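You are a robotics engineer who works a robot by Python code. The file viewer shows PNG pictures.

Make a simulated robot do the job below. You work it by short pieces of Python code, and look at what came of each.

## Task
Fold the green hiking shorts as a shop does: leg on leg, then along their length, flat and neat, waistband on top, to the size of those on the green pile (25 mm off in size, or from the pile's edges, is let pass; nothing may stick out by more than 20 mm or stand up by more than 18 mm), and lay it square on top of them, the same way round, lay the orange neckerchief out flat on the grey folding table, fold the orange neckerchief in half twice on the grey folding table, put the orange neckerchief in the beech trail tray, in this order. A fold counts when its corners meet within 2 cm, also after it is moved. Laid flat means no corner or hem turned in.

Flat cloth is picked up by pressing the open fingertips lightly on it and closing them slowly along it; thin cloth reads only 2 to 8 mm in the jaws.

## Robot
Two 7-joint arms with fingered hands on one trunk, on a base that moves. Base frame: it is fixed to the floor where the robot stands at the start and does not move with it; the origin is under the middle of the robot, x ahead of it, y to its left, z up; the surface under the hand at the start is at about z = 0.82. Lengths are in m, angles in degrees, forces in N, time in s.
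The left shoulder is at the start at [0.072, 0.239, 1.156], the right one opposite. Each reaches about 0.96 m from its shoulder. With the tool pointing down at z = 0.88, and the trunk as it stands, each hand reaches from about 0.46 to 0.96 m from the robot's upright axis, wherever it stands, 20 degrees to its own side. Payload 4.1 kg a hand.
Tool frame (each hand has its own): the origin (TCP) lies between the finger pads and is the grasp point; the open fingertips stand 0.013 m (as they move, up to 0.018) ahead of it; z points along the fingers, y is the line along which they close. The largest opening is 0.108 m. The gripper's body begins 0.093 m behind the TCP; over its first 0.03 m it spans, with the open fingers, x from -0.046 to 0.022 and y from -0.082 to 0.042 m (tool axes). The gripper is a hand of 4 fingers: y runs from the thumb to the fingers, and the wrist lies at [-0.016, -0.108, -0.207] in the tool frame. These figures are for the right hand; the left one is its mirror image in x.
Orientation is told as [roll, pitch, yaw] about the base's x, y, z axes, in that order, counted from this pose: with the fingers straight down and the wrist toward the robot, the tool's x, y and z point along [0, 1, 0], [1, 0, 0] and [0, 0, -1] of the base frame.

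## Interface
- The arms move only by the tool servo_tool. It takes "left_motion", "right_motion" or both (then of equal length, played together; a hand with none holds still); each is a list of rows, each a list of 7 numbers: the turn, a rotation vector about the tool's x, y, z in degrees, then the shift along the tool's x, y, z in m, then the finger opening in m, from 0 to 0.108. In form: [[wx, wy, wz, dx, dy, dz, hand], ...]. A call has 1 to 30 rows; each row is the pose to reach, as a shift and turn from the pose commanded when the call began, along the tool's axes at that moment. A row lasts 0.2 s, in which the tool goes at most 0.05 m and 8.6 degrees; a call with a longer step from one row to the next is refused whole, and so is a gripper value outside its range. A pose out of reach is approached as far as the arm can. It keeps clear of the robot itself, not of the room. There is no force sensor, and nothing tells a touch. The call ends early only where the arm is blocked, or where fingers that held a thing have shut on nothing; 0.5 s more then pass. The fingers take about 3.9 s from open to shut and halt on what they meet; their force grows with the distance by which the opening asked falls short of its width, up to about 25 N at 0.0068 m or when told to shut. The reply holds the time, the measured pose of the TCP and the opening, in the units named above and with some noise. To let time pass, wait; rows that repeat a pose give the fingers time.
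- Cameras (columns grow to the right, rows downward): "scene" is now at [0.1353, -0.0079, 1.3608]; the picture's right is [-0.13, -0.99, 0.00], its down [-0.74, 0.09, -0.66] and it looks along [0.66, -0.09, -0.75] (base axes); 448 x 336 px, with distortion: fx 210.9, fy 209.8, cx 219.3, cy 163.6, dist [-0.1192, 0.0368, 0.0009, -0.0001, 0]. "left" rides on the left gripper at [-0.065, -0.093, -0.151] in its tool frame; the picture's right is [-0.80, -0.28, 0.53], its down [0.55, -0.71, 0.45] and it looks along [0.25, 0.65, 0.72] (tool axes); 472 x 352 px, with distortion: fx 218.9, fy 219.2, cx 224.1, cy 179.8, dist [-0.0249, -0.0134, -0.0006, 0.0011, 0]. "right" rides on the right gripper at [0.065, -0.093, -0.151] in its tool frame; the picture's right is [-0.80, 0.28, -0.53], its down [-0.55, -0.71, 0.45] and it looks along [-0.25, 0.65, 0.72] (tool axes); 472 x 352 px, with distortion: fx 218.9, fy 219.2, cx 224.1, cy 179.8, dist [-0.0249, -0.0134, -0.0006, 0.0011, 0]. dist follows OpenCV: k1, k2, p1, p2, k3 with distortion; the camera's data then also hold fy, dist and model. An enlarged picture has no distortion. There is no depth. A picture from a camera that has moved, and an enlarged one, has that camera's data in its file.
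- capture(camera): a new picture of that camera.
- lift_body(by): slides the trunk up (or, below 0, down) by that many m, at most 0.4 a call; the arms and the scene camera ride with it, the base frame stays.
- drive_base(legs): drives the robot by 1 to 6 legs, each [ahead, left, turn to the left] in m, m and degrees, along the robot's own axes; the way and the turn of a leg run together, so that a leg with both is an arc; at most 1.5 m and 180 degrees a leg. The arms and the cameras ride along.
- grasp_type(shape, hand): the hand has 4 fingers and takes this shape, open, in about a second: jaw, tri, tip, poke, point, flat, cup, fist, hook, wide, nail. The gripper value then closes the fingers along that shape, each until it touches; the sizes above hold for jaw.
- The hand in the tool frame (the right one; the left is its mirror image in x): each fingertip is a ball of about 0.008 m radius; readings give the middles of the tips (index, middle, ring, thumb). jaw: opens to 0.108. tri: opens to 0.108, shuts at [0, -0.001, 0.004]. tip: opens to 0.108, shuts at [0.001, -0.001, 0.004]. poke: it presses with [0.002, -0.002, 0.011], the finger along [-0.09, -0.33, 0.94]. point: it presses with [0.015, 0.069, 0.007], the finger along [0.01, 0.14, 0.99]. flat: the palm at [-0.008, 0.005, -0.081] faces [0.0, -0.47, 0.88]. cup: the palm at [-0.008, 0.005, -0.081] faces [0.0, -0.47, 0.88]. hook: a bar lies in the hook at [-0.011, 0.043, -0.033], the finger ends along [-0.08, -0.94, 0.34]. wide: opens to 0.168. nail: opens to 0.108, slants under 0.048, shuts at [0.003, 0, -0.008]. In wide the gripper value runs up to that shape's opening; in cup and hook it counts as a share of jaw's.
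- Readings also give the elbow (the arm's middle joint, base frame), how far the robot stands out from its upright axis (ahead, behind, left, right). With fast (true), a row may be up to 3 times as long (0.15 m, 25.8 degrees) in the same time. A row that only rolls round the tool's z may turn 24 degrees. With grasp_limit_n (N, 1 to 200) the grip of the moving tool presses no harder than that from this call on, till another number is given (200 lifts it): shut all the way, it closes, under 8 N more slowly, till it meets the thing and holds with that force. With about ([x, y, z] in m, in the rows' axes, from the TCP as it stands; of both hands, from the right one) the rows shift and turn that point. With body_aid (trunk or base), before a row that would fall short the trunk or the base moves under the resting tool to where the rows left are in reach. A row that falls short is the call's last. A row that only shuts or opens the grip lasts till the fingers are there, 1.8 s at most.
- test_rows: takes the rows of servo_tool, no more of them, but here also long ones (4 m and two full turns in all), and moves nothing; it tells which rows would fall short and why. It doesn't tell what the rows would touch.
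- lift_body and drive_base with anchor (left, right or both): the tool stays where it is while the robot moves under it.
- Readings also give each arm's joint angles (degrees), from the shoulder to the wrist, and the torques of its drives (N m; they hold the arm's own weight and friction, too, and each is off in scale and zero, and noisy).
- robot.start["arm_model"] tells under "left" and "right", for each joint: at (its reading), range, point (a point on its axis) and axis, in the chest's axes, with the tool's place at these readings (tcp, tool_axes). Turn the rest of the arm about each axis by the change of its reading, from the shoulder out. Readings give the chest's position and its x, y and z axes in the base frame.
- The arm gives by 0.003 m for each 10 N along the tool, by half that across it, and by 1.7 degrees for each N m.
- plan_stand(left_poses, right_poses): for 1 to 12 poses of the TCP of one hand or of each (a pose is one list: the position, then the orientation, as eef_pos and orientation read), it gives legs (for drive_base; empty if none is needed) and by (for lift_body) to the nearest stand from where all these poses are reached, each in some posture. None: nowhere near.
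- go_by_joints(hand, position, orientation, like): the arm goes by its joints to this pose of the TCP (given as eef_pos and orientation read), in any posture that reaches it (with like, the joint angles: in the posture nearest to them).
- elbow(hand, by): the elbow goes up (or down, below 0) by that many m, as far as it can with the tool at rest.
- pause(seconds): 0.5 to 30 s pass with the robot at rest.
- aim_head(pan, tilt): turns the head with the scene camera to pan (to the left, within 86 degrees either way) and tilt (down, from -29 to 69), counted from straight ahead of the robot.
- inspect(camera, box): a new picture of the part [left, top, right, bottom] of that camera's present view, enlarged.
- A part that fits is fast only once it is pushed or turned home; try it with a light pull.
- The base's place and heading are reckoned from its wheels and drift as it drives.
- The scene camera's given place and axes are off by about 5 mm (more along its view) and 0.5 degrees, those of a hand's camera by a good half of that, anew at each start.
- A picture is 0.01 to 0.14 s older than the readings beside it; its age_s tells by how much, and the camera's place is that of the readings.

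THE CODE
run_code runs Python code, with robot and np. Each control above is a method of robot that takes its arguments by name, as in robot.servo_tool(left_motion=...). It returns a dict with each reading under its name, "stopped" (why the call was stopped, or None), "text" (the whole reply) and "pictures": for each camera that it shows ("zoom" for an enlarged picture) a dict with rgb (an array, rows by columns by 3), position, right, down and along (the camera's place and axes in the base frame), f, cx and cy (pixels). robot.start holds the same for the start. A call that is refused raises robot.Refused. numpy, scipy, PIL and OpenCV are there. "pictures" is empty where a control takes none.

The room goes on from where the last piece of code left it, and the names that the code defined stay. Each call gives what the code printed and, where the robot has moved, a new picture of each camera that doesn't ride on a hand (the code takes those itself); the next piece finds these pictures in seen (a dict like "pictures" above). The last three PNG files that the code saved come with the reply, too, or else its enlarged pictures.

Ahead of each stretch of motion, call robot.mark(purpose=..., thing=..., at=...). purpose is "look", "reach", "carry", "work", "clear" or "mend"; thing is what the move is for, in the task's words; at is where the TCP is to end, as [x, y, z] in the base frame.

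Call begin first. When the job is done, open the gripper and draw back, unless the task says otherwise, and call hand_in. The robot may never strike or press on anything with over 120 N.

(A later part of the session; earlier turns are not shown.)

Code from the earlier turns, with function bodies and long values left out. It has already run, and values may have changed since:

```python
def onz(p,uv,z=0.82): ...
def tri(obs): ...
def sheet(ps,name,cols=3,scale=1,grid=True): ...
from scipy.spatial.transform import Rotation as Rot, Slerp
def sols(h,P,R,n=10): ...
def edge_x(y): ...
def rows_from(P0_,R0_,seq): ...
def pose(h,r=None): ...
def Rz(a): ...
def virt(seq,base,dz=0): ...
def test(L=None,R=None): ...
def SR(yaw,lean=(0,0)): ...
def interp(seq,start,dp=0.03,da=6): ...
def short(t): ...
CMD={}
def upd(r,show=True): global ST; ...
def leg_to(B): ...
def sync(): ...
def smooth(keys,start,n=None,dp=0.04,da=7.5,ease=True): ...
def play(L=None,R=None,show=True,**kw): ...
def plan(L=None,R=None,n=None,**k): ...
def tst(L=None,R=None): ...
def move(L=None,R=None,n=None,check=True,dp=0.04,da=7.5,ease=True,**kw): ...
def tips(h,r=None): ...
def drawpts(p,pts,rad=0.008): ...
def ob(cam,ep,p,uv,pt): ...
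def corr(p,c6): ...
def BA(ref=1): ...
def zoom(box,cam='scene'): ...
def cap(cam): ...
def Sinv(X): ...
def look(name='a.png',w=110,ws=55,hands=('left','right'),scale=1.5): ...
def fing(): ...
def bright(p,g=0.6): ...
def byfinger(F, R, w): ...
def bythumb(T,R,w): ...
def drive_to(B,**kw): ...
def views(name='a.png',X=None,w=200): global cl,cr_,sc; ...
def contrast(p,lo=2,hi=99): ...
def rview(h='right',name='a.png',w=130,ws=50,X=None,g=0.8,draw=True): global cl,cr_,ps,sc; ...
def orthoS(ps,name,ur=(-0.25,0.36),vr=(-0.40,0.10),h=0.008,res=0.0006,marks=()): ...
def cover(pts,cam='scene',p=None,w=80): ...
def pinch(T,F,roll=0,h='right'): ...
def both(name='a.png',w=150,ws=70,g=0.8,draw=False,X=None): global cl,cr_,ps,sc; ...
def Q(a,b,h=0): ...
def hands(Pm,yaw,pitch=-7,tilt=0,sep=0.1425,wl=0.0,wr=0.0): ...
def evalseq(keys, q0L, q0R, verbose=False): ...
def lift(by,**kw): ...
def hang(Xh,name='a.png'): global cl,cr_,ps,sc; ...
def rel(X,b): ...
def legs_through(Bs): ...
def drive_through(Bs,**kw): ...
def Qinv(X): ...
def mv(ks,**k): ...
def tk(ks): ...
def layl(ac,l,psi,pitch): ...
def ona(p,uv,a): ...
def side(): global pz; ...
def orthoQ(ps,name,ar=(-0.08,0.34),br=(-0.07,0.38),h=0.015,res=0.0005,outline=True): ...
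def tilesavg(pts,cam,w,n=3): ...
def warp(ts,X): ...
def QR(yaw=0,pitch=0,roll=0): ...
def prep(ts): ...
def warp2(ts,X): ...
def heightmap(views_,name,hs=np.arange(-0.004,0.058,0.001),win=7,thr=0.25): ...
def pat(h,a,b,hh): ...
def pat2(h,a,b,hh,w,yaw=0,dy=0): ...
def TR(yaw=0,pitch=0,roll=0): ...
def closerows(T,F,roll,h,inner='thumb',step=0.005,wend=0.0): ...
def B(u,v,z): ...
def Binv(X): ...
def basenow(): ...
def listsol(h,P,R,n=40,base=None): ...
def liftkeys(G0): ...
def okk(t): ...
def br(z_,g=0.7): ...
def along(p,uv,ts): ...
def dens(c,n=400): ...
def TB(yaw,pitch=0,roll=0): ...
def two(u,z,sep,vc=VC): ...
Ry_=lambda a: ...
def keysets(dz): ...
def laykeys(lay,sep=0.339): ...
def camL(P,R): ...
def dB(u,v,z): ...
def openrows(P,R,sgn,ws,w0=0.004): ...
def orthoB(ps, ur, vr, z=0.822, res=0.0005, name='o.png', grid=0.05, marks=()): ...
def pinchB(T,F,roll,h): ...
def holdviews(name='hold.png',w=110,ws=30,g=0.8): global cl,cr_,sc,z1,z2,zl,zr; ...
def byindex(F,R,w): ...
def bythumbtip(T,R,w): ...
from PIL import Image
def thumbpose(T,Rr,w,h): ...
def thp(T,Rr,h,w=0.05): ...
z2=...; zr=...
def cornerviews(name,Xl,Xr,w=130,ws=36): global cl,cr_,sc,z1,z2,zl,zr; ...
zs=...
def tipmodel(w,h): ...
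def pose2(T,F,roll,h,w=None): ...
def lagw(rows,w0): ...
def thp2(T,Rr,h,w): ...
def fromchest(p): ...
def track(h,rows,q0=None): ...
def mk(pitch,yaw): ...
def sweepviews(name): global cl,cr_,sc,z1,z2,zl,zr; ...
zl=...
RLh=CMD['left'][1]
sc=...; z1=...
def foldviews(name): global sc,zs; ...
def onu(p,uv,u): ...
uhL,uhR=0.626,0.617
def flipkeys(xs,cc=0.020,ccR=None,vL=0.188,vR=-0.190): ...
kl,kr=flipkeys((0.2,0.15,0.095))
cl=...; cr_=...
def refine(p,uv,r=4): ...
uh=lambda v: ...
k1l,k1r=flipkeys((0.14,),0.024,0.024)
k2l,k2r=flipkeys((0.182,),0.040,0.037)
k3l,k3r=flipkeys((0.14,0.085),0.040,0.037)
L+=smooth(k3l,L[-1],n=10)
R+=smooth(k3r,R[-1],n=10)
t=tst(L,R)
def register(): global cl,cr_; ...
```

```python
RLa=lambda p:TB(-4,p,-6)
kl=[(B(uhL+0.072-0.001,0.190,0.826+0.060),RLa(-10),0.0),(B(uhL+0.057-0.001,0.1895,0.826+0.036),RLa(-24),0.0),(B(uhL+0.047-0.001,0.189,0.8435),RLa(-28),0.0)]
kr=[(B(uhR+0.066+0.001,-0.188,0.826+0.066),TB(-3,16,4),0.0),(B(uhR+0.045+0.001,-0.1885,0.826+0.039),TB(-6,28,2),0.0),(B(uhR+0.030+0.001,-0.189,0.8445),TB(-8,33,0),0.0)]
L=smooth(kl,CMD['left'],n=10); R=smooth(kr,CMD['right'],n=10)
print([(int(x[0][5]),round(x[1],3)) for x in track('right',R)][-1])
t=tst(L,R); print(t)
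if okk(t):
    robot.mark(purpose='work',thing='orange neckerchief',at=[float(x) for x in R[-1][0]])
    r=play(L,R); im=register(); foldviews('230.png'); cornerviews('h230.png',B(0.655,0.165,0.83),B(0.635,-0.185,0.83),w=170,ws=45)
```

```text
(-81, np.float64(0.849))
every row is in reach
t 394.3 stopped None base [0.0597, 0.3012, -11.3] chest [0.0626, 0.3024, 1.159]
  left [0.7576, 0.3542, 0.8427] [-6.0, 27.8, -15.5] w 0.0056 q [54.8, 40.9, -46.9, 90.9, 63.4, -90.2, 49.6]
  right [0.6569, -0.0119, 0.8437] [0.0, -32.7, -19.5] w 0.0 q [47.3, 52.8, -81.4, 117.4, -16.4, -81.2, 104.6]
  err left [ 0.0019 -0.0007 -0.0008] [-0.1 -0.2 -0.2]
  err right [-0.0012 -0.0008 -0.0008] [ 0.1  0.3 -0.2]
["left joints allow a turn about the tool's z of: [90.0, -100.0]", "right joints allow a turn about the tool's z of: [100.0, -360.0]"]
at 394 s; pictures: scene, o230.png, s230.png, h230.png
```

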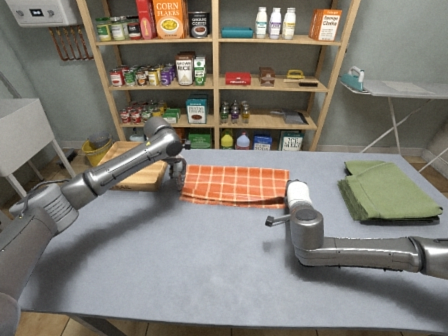

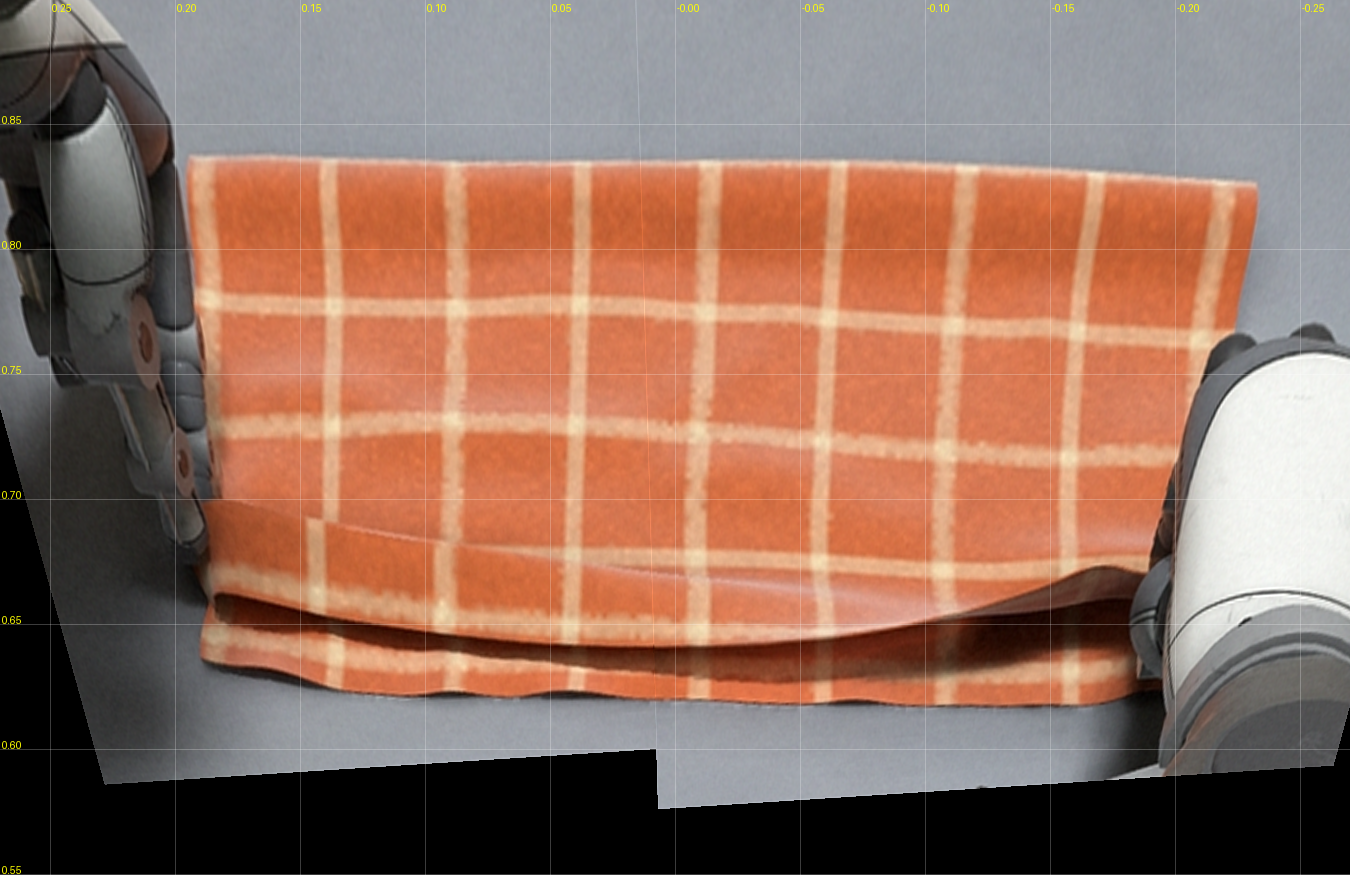

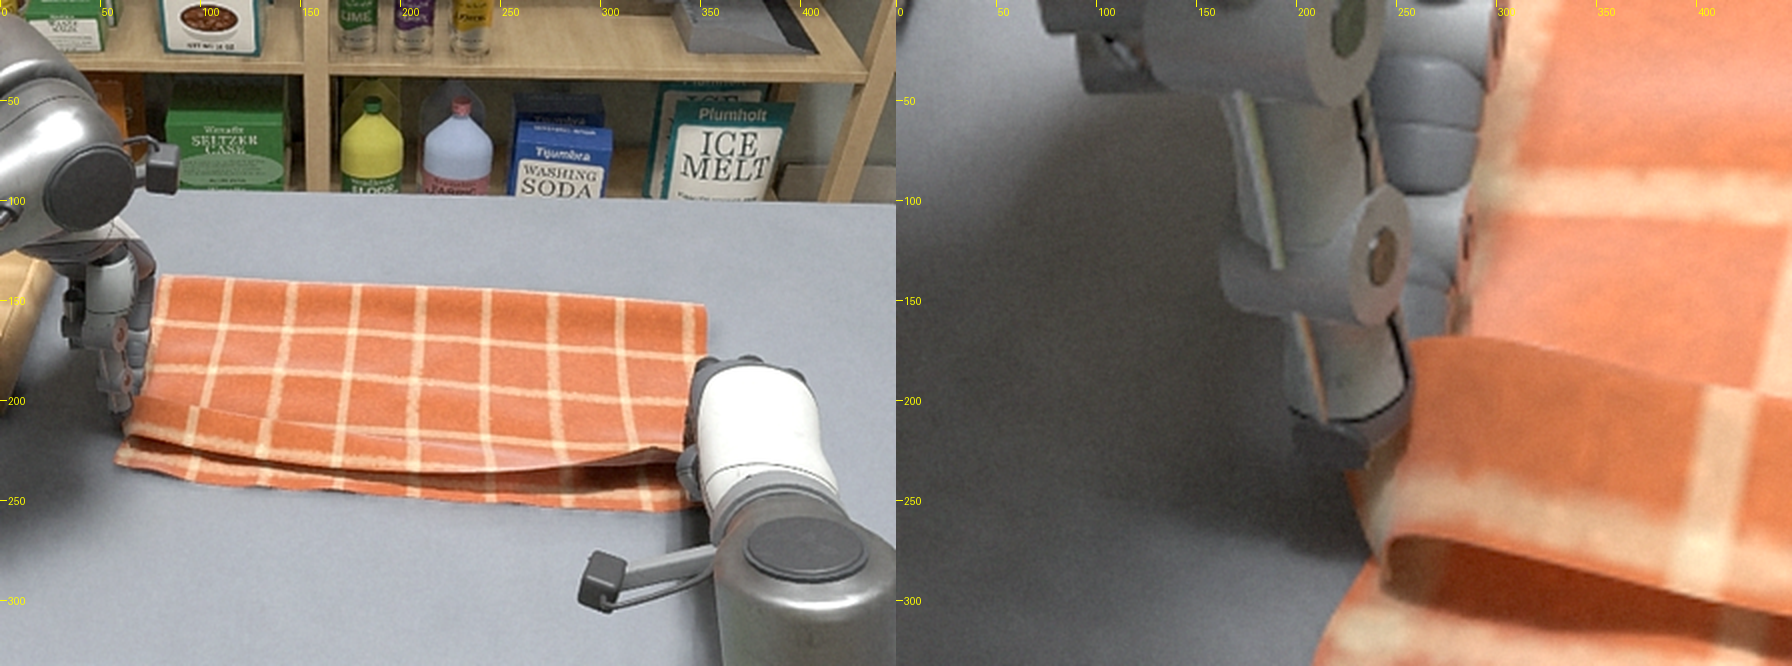

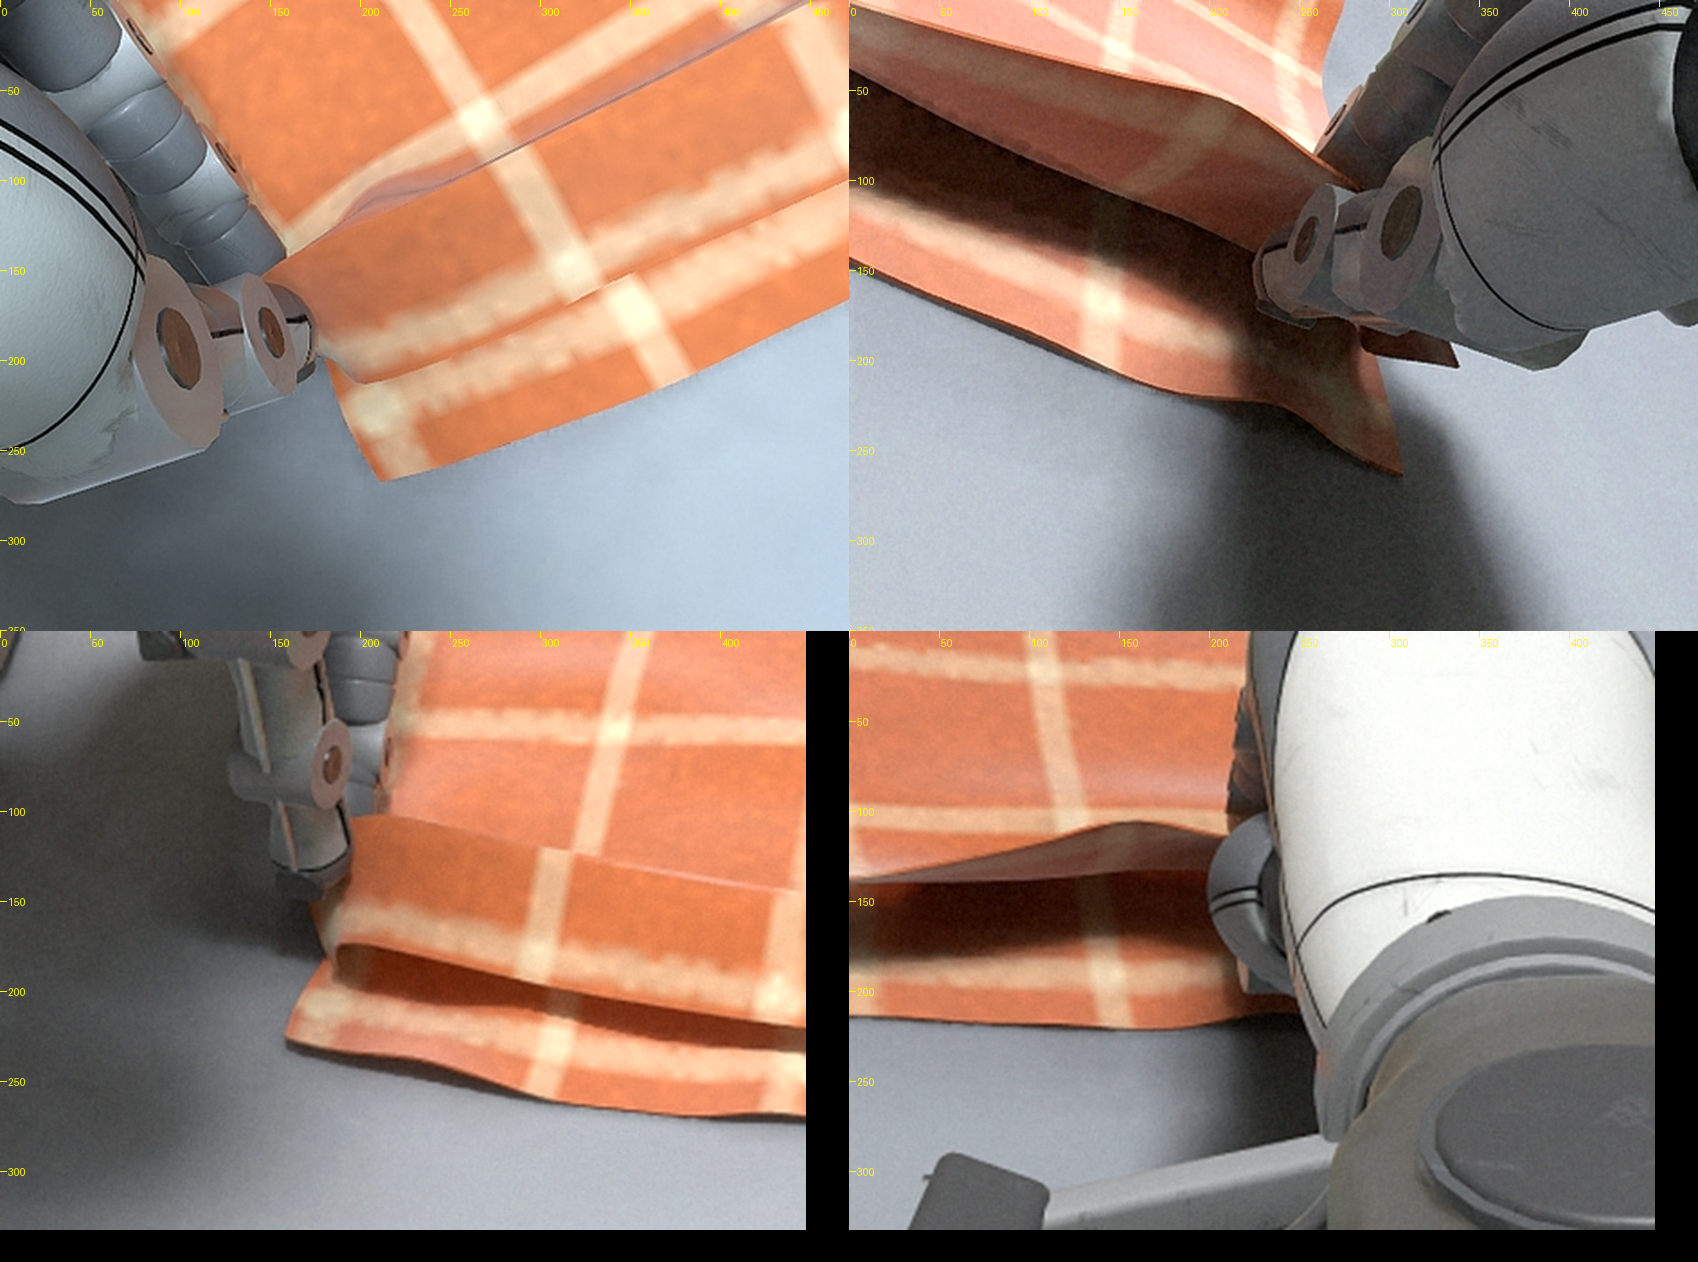

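```python
def idxp(F,Rr,h,w): return (B(*F)-Rr@tipmodel(w,h)[1],Rr,w)
Pl,Rl,_=CMD['left']; Fl=Binv(Pl+Rl@tipmodel(0.004,'left')[1]); Pr,Rr_,_=CMD['right']; Tr=Binv(Pr+Rr_@tipmodel(0.002,'right')[0]); print(Fl,Tr)
L=[idxp(Fl+np.array(d),Rl,'left',w) for d,w in (((0,0,0),0.013),((0,0,0),0.02),((-0.001,0,0.001),0.027),((-0.004,0.002,0.006),0.033),((-0.008,0.008,0.016),0.036),((-0.01,0.014,0.03),0.036),((-0.008,0.016,0.045),0.036),((-0.005,0.016,0.052),0.036))]
R=[thp2(Tr+np.array(d),Rr_,'right',w) for d,w in (((0,0,0),0.013),((0,0,0),0.02),((-0.003,-0.001,0),0.027),((-0.012,-0.007,-0.001),0.034),((-0.024,-0.018,-0.001),0.04),((-0.036,-0.032,0.001),0.04),((-0.046,-0.044,0.01),0.04),((-0.05,-0.05,0.025),0.04))]
t=tst(L,R); print(t)
def flatviews(name):
    global sc,zs
    sc=cap('scene'); zs=[zoom([165,150,245,210],'scene'),zoom([230,155,310,215],'scene')]
    orthoB(zs,(0.56,0.88),(-0.27,0.27),z=0.8235,res=0.0004,name='o'+name)
if okk(t):
    robot.mark(purpose='clear',thing='orange neckerchief',at=[float(x) for x in R[-1][0]])
    r=play(L,R); flatviews('231.png'); cornerviews('h231.png',B(0.655,0.165,0.83),B(0.635,-0.195,0.83),w=170,ws=45)
```

```text
[0.6783 0.1881 0.8356] [ 0.6429 -0.1874  0.8375]
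every row is in reach
t 396.4 stopped None base [0.0597, 0.3012, -11.3] chest [0.062, 0.3022, 1.1599]
  left [0.7418, 0.3745, 0.9024] [-6.0, 27.7, -15.5] w 0.0347 q [56.0, 45.6, -42.9, 98.1, 68.0, -95.9, 52.1]
  right [0.6134, -0.0531, 0.8793] [0.1, -32.6, -19.5] w 0.0393 q [45.7, 63.3, -80.4, 127.2, -16.0, -80.5, 105.1]
  err left [ 0.0015 -0.0008 -0.0006] [-0.1 -0.3 -0.2]
  err right [-0.002  -0.0005 -0.0005] [ 0.2  0.3 -0.1]
["left joints allow a turn about the tool's z of: [100.0, -120.0]", "right joints allow a turn about the tool's z of: [100.0, -350.0]"]
at 396 s; pictures: scene, o231.png, h231.png
```

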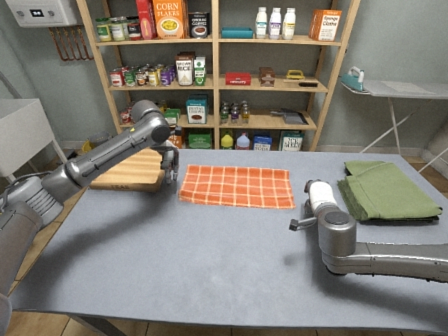

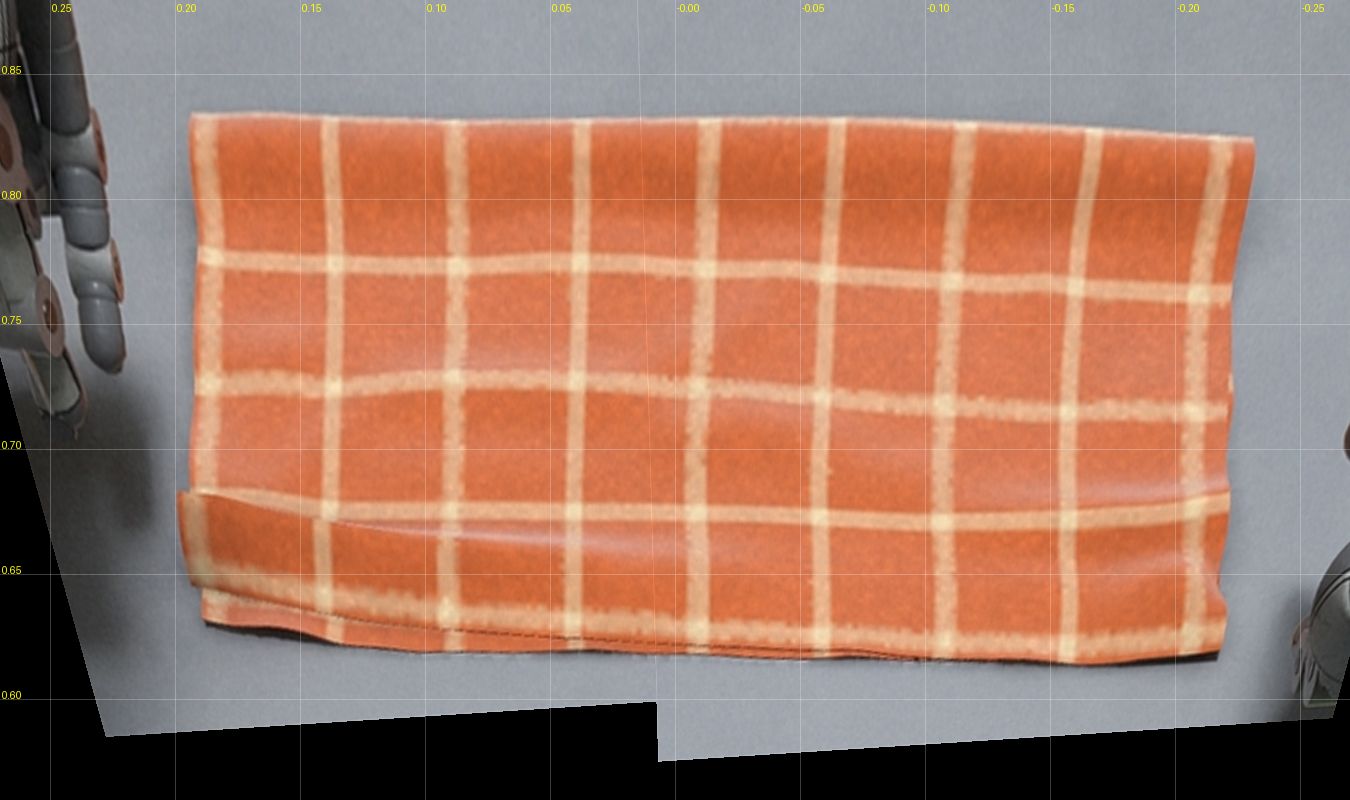

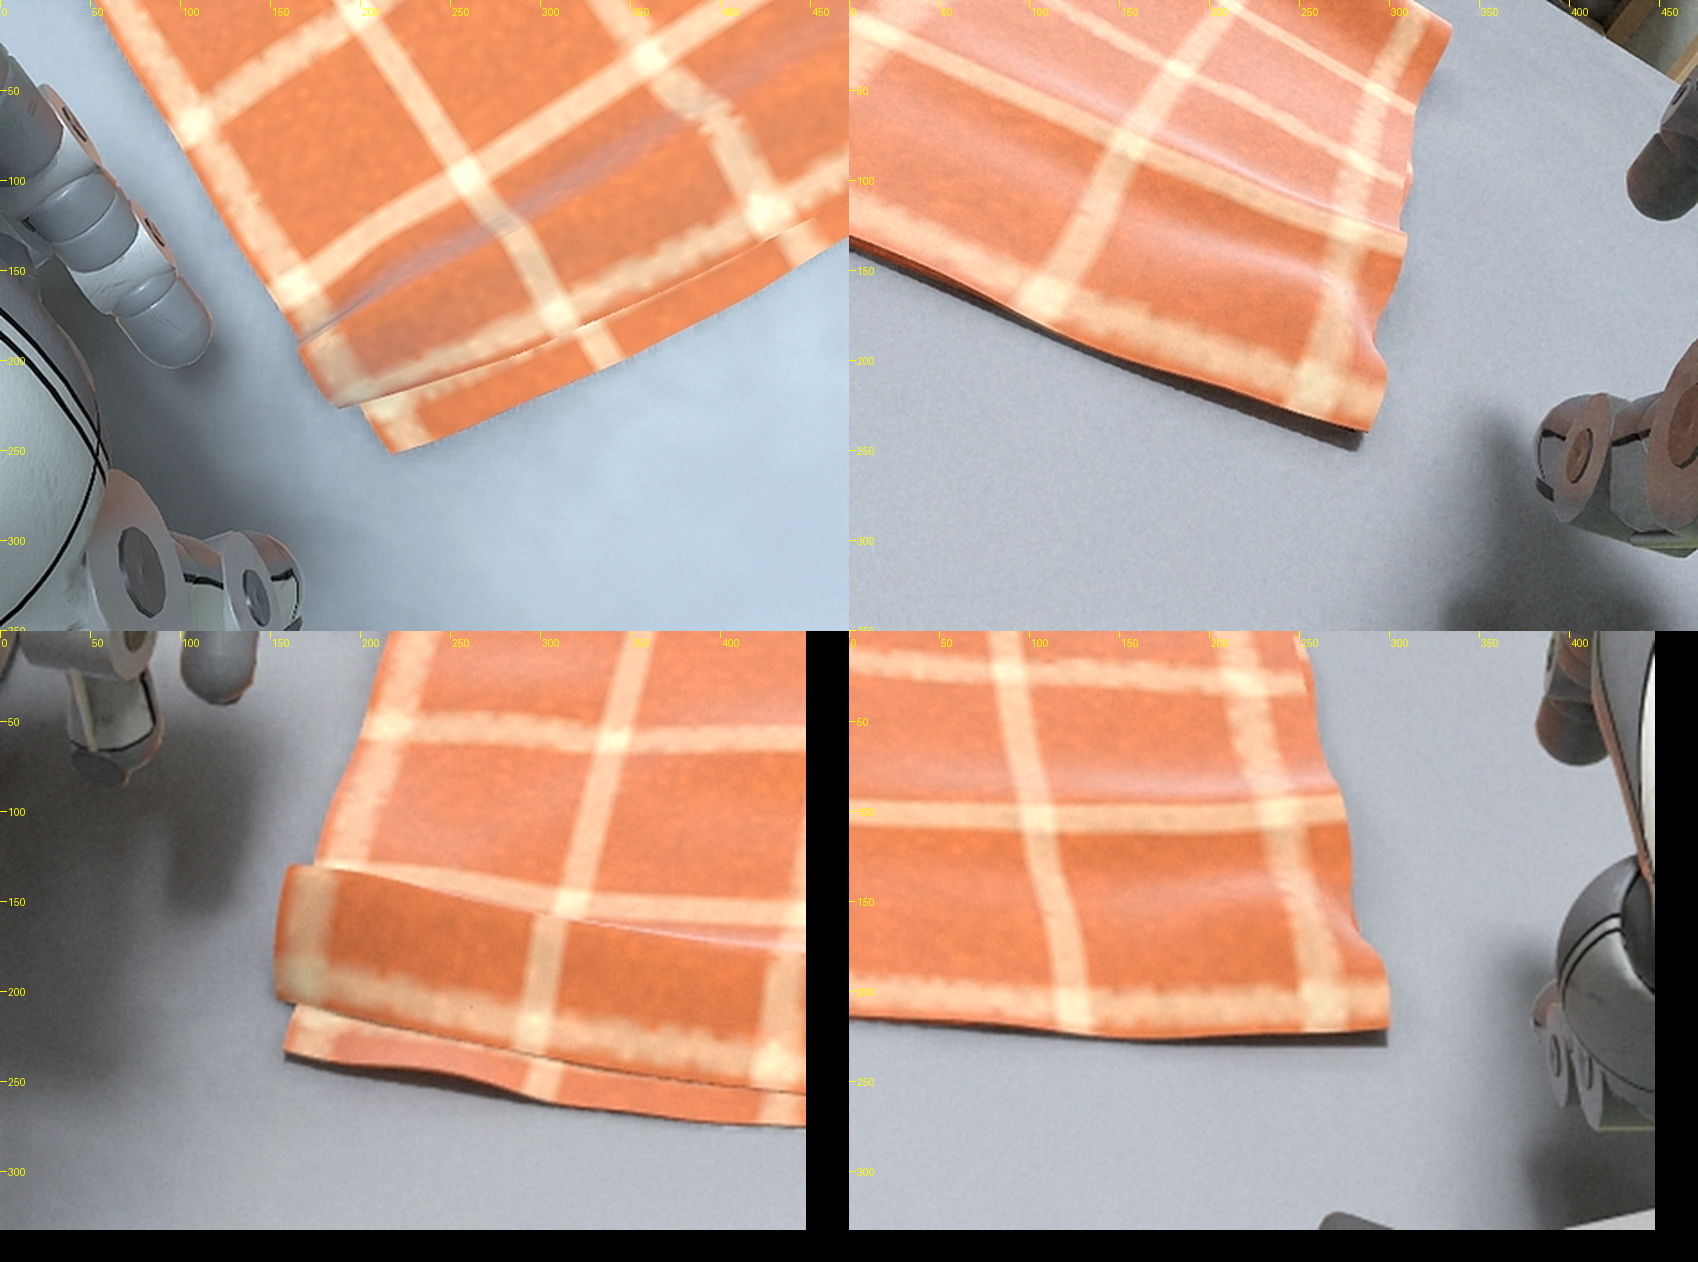

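```python
for nm,a,b in (('crest end',(160,130),(167,190)),('crest s2',(303,156),(285,128)),('top corner',(153,204),(187,226)),('low corner',(158,232),(218,251)),('top s2 hem',(295,236),(315,186)),('low s2 hem',(298,258),(340,205)),('355 s1',(188,128),(163,158)),('355 s2',(315,150),(259,97)),('308 s1',(218,53),(108,69))):
    X,e=tri([(z1,np.array(a)),(zl,np.array(b))]); print(nm,Binv(X).round(4),e)
for nm,a,b in (('top R corner',(298,220),(288,238)),('355 R1',(240,100),(272,131)),('hem R1',(264,205),(258,211)),('355 R2',(104,103),(156,80))):
    X,e=tri([(z2,np.array(a)),(zr,np.array(b))]); print(nm,Binv(X).round(4),e)
```

```text
crest end [0.6633 0.1909 0.8438] [array([ 3.5, -0.1]), array([-2.2,  2.3])]
crest s2 [0.6592 0.1386 0.8382] [array([ 2.1, -0.6]), array([-1.2,  1.6])]
top corner [0.6481 0.1941 0.8206] [array([ 0.7, -0. ]), array([-0.4,  0.4])]
low corner [0.6326 0.1884 0.8232] [array([ 0.9, -0. ]), array([-0.6,  0.6])]
top s2 hem [0.6345 0.1399 0.8223] [array([-1.1,  0.3]), array([ 0.6, -0.8])]
low s2 hem [0.6232 0.1365 0.8238] [array([-0.4,  0.1]), array([ 0.2, -0.3])]
355 s1 [0.6768 0.1858 0.8314] [array([ 0.9, -0.1]), array([-0.6,  0.6])]
355 s2 [0.6772 0.1385 0.8226] [array([ 1.5, -0.4]), array([-0.8,  1.1])]
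308 s1 [0.7258 0.1855 0.8235] [array([-0.2,  0. ]), array([ 0.1, -0.1])]
top R corner [ 0.6184 -0.2164  0.8256] [array([-1.2, -0.1]), array([1.1, 0.5])]
355 R1 [ 0.6737 -0.2054  0.8264] [array([-5.1,  0.9]), array([4.6, 0.7])]
hem R1 [ 0.6216 -0.2039  0.8287] [array([-3.2,  0.4]), array([3.4, 0.5])]
355 R2 [ 0.6687 -0.1557  0.8269] [array([-1. ,  0.7]), array([ 1.3, -0.2])]
at 396 s; pictures: none, as the robot has not moved
```

```python
F0=np.array([0.7035,0.178,0.8302])
def pL(T,F): return pose2(np.array(T,float),np.array(F,float),6,'left')
a1=pL((0.6525,0.188,0.872),F0+[0,0.003,0.025]); a2=pL((0.652,0.187,0.853),F0+[0,0,0.003])
L=smooth([a1,a2],CMD['left'],n=7)
L+=[pL((0.652,0.187,0.846),F0),pL((0.652,0.187,0.838),F0),pL((0.6515,0.187,0.832),F0),pL((0.651,0.187,0.8288),F0)]
L2=[pL((0.651-0.022*s,0.187-0.001*s,0.8288+0.0008*s),F0) for s in np.arange(1,7)/6]
L+=lagw(L2,L[-1][2]); L+=[L[-1]]
t=tst(L,None); print(t)
if okk(t):
    robot.mark(purpose='work',thing='orange neckerchief',at=[float(x) for x in L[-1][0]])
    r=play(L,None); print([Binv(x).round(4) for x in tips('left')[[3,0]]]); cornerviews('h232.png',B(0.655,0.165,0.83),B(0.635,-0.195,0.83),w=170,ws=45)
```

```text
every row is in reach
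t 400.9 stopped None base [0.0597, 0.3012, -11.3] chest [0.0612, 0.3024, 1.1588]
  left [0.7492, 0.3472, 0.8338] [-6.0, -1.0, -14.5] w 0.0604 q [39.9, 45.0, -47.0, 111.3, 30.9, -74.4, 61.1]
  right [0.6135, -0.0531, 0.8793] [0.0, -32.6, -19.5] w 0.0396 q [45.8, 63.3, -80.4, 127.2, -15.8, -80.6, 105.0]
  err left [ 0.001  -0.0004  0.0002] [ 0.  -0.1 -0.2]
["left joints allow a turn about the tool's z of: [220.0, -60.0]"]
[array([0.6276, 0.1866, 0.8314]), array([0.7017, 0.1783, 0.8303])]
at 402 s; pictures: scene, h232.png
```

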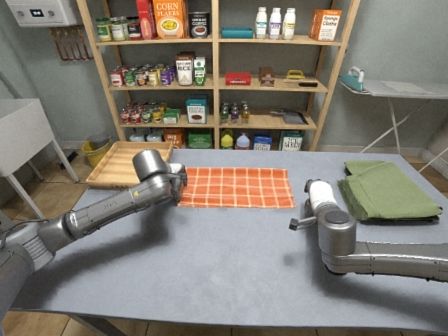

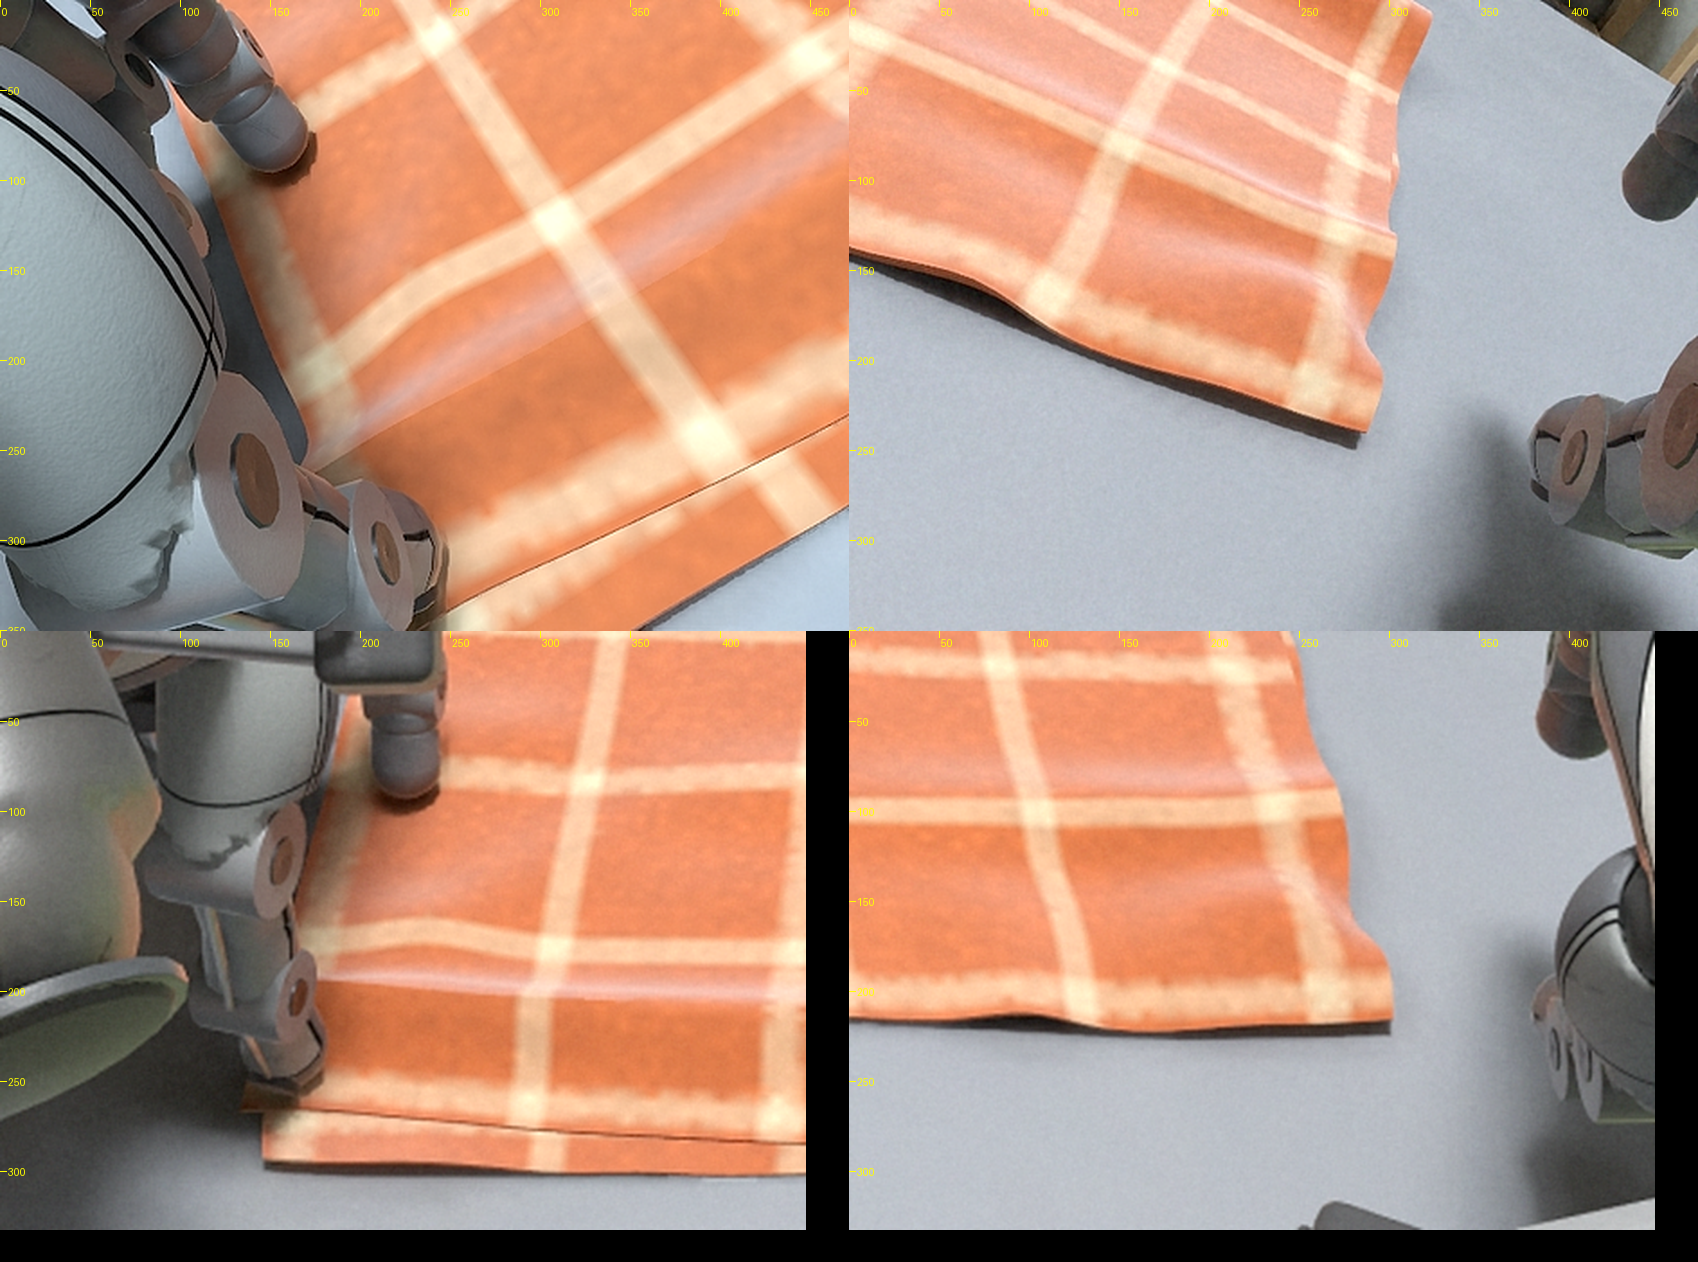

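```python
for nm,a,b in (('crest s1',(180,193),(187,250)),('crest s2',(299,202),(335,170)),('top s2 hem',(294,274),(406,260)),('low s2 hem',(303,299),(447,291)),('355 s1',(178,172),(174,208)),('355 s2',(308,177),(309,122)),('308 s2',(328,82),(233,18))):
    X,e=tri([(z1,np.array(a)),(zl,np.array(b))]); print(nm,Binv(X).round(4),e)
print('top corner',Binv(onz(z1,np.array((135,267)),0.823)).round(4),'low corner',Binv(onz(z1,np.array((146,295)),0.823)).round(4))
```

```text
crest s1 [0.6391 0.1825 0.8366] [array([-5.9, -1.7]), array([ 7.6, -2.9])]
crest s2 [0.6409 0.139  0.8316] [array([-2.3,  0.9]), array([ 1.7, -2.8])]
top s2 hem [0.6149 0.1366 0.8236] [array([-0.7,  0.2]), array([ 0.6, -0.8])]
low s2 hem [0.6052 0.1321 0.822 ] [array([-1.4,  0.4]), array([ 1.2, -1.7])]
355 s1 [0.6573 0.1865 0.8272] [array([-1.2, -0.3]), array([ 1.4, -0.6])]
355 s2 [0.6613 0.139  0.8233] [array([-0.1,  0.1]), array([ 0.1, -0.1])]
308 s2 [0.7249 0.1426 0.8095] [array([-0.5,  0.8]), array([-0., -1.])]
top corner [0.6151 0.1929 0.823 ] low corner [0.6029 0.1862 0.823 ]
at 402 s; pictures: none, as the robot has not moved
```

```python
F1=np.array([0.7035,0.178,0.829])
seq=[(0.629,0.186,0.838),(0.632,0.184,0.848),(0.638,0.182,0.849),(0.639,0.1815,0.841),(0.637,0.1815,0.833),(0.6355,0.1815,0.8265),(0.6355,0.1815,0.8265),(0.6355,0.1815,0.8265),
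     (0.636,0.179,0.836),(0.638,0.171,0.844),(0.639,0.162,0.842),(0.639,0.157,0.835),(0.637,0.157,0.8265),(0.637,0.157,0.8265),(0.637,0.157,0.8265)]
L=[pL(T,F1) for T in seq]
P,Rr,w=L[-1]
L+=[(P+dB(0,0,dz),Rr,w) for dz in (0.008,0.025,0.042)]
print([round(x[2],3) for x in L])
def stepok(rows,start):
    return max(np.degrees(np.linalg.norm(Rot.from_matrix(a[1].T@b[1]).as_rotvec())) for a,b in zip([start]+rows[:-1],rows))
print(stepok(L,CMD['left']))
def densify(rows,start,da=8.3,dp=0.048):
    out=[];prev=start
    for r_ in rows:
        n=int(max(1,np.ceil(np.degrees(np.linalg.norm(Rot.from_matrix(prev[1].T@r_[1]).as_rotvec()))/da),np.ceil(np.linalg.norm(prev[0]-r_[0])/dp)))
        out+=smooth([r_],prev,n=n,ease=False) if n>1 else [r_]; prev=r_
    return out
L=densify(L,CMD['left']); print(len(L))
t=tst(L,None); print(t)
if okk(t):
    robot.mark(purpose='work',thing='orange neckerchief',at=[float(x) for x in L[-4][0]])
    r=play(L,None); flatviews('233.png'); cornerviews('h233.png',B(0.64,0.155,0.83),B(0.635,-0.195,0.83),w=170,ws=45)
```

```text
[0.061, 0.06, 0.054, 0.051, 0.052, 0.054, 0.054, 0.054, 0.053, 0.053, 0.053, 0.054, 0.055, 0.055, 0.055, 0.055, 0.055, 0.055]
9.786420775387377
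19
every row is in reach
t 406.1 stopped None base [0.0597, 0.3012, -11.3] chest [0.0618, 0.3022, 1.1588]
  left [0.751, 0.3322, 0.8726] [-6.1, -2.5, 9.3] w 0.0568 q [45.6, 39.4, -49.9, 112.5, 22.3, -94.9, 84.9]
  right [0.6138, -0.0532, 0.8792] [0.0, -32.6, -19.5] w 0.0396 q [45.8, 63.3, -80.4, 127.3, -15.9, -80.6, 105.0]
  err left [ 0.0012 -0.0005 -0.0008] [0.  0.1 0.1]
["left joints allow a turn about the tool's z of: [250.0, -30.0]"]
at 406 s; pictures: scene, o233.png, h233.png
```

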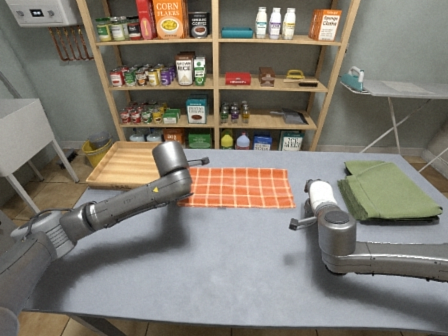

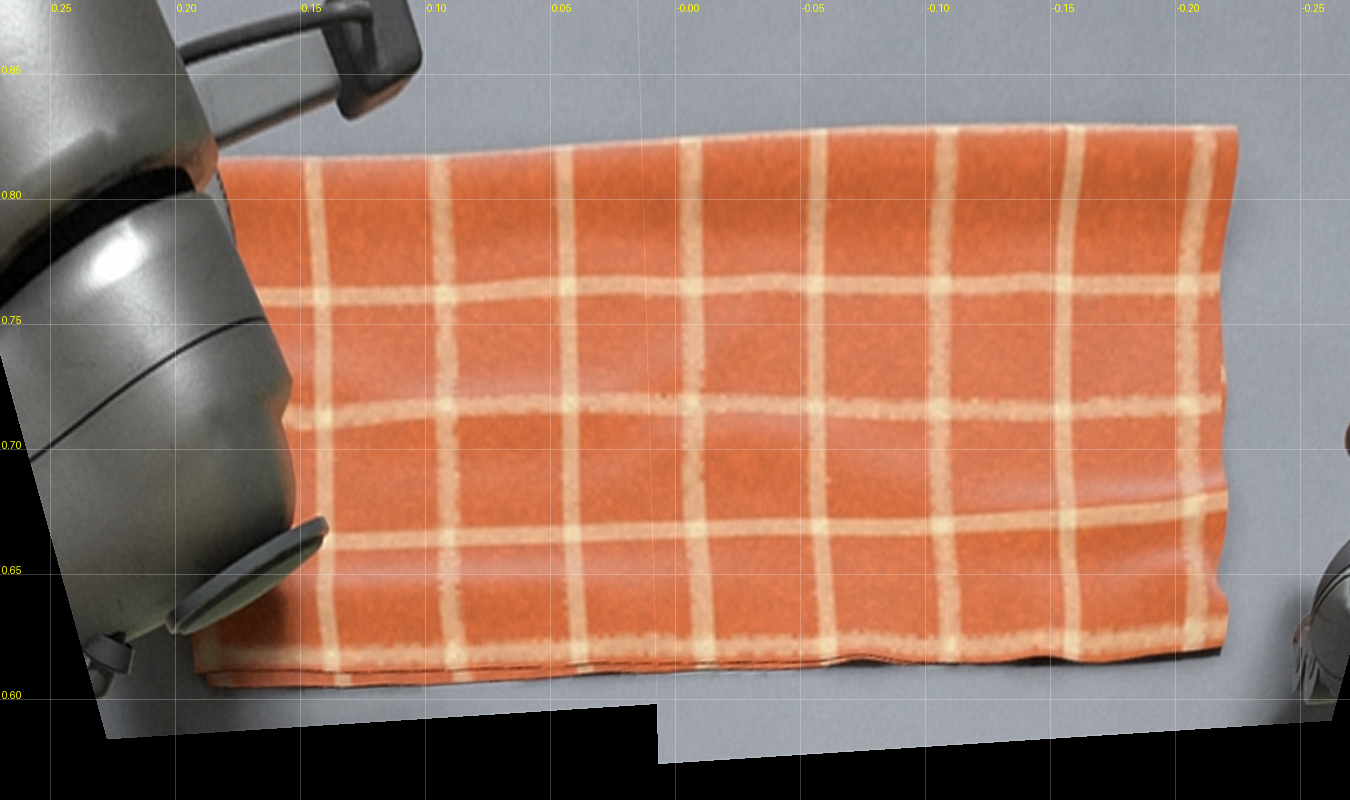

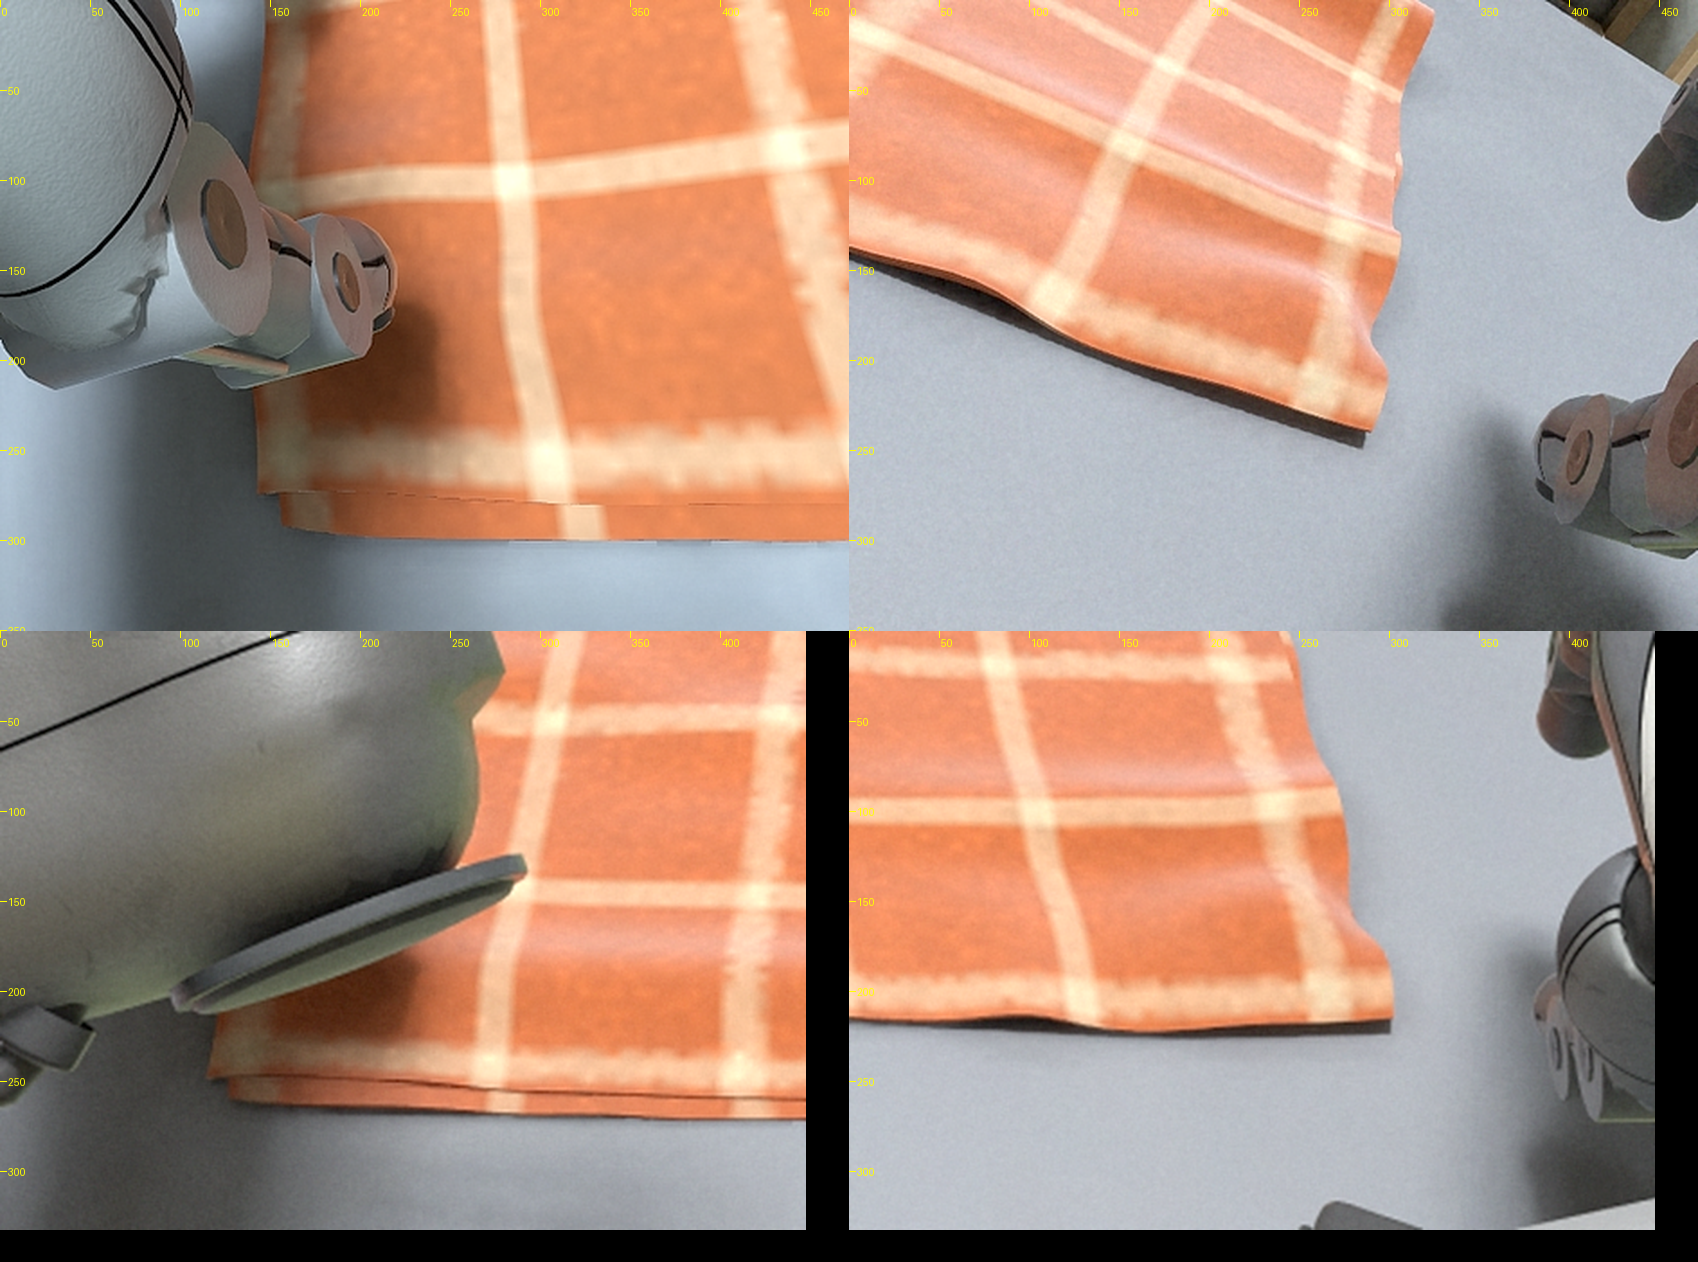

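```python
sc=cap('scene')
zm=zoom([215,160,265,212],'scene')
orthoB([zm],(0.59,0.85),(-0.08,0.06),z=0.8235,res=0.00025,name='o234.png',grid=0.01)
def f2pose(h,u,vm,z,span,lean,tilt=0):
    s=1 if h=='left' else -1
    dv=span/2*np.cos(np.radians(tilt)); dz=span/2*np.sin(np.radians(tilt))   # tilt>0: the left ball is lower
    Lb=np.array([u,vm+dv,z-dz]); Rb=np.array([u,vm-dv,z+dz])
    return pose2(Lb,Rb,-lean,h) if h=='left' else pose2(Rb,Lb,-lean,h)
for far in ('left','right'):
    near='right' if far=='left' else 'left'
    for h,u,lean in ((far,0.792,22),(near,0.638,28)):
        keys=[f2pose(h,u,-0.012,0.88,0.07,lean),f2pose(h,u,-0.012,0.83,0.07,lean),f2pose(h,u,-0.06,1.04,0.02,lean),f2pose(h,u,0.06,0.98,0.02,lean),f2pose(h,u,0.155,0.84,0.02,lean,15)]
        rows=[];prev=CMD[h];idx=[]
        for k in keys: rows+=smooth([k],prev); prev=k; idx.append(len(rows)-1)
        o=track(h,rows); print(far,'far:',h)
        for i in idx: print('    ',o[i][0].round(0),round(o[i][1],3),Binv(o[i][2]).round(2))
```

```text
left far: left
     [ 76.  32. -72.  74.  88. -42. -41.] 1.02 [0.46 0.32 1.11]
     [ 73.  29. -73.  71.  87. -39. -43.] 0.967 [0.46 0.31 1.09]
     [ 89.  29. -65.  68.  99. -55. -45.] 1.176 [0.47 0.28 1.2 ]
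     [ 80.  41. -64.  77. 101. -53. -53.] 1.109 [0.45 0.37 1.16]
     [ 60.  42. -51.  66. 116. -51. -84.] 0.9 [0.41 0.42 1.05]
left far: right
     [  93.   48. -116.  110.   16.  -16.   46.] 0.968 [ 0.43 -0.4   1.23]
     [  86.   46. -113.  107.   11.  -17.   45.] 0.918 [ 0.44 -0.4   1.18]
     [ 123.   56. -135.  114.   27.    6.   46.] 1.13 [ 0.36 -0.4   1.4 ]
     [ 112.   42. -122.  109.   28.   -7.   49.] 1.069 [ 0.43 -0.32  1.34]
     [ 112.   12. -132.   91.   39.  -10.   50.] 0.967 [ 0.45 -0.14  1.28]
right far: right
     [ 100.   30. -133.   68.   27.   21.   55.] 0.979 [ 0.47 -0.28  1.24]
     [  94.   29. -131.   65.   27.   20.   52.] 0.929 [ 0.47 -0.28  1.2 ]
     [ 115.   37. -141.   68.   24.   40.   61.] 1.139 [ 0.43 -0.3   1.34]
     [ 110.   24. -139.   62.   28.   32.   64.] 1.079 [ 0.46 -0.22  1.3 ]
     [  94.  -12. -204.   21.   71.   50.   79.] 0.981 [ 0.44 -0.07  1.12]
right far: left
     [ 69.  45. -80. 114.  46. -41.   2.] 1.0 [0.42 0.42 1.1 ]
     [ 64.  43. -81. 111.  40. -38.   2.] 0.951 [0.42 0.41 1.06]
     [ 89.  46. -76. 114.  71. -44.  -5.] 1.163 [0.44 0.38 1.22]
     [ 80.  60. -78. 120.  73. -37. -16.] 1.107 [0.39 0.48 1.2 ]
     [ 63.  67. -80. 113. 107. -13. -63.] 0.912 [0.33 0.53 1.14]
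at 406 s; pictures: o234.png
```

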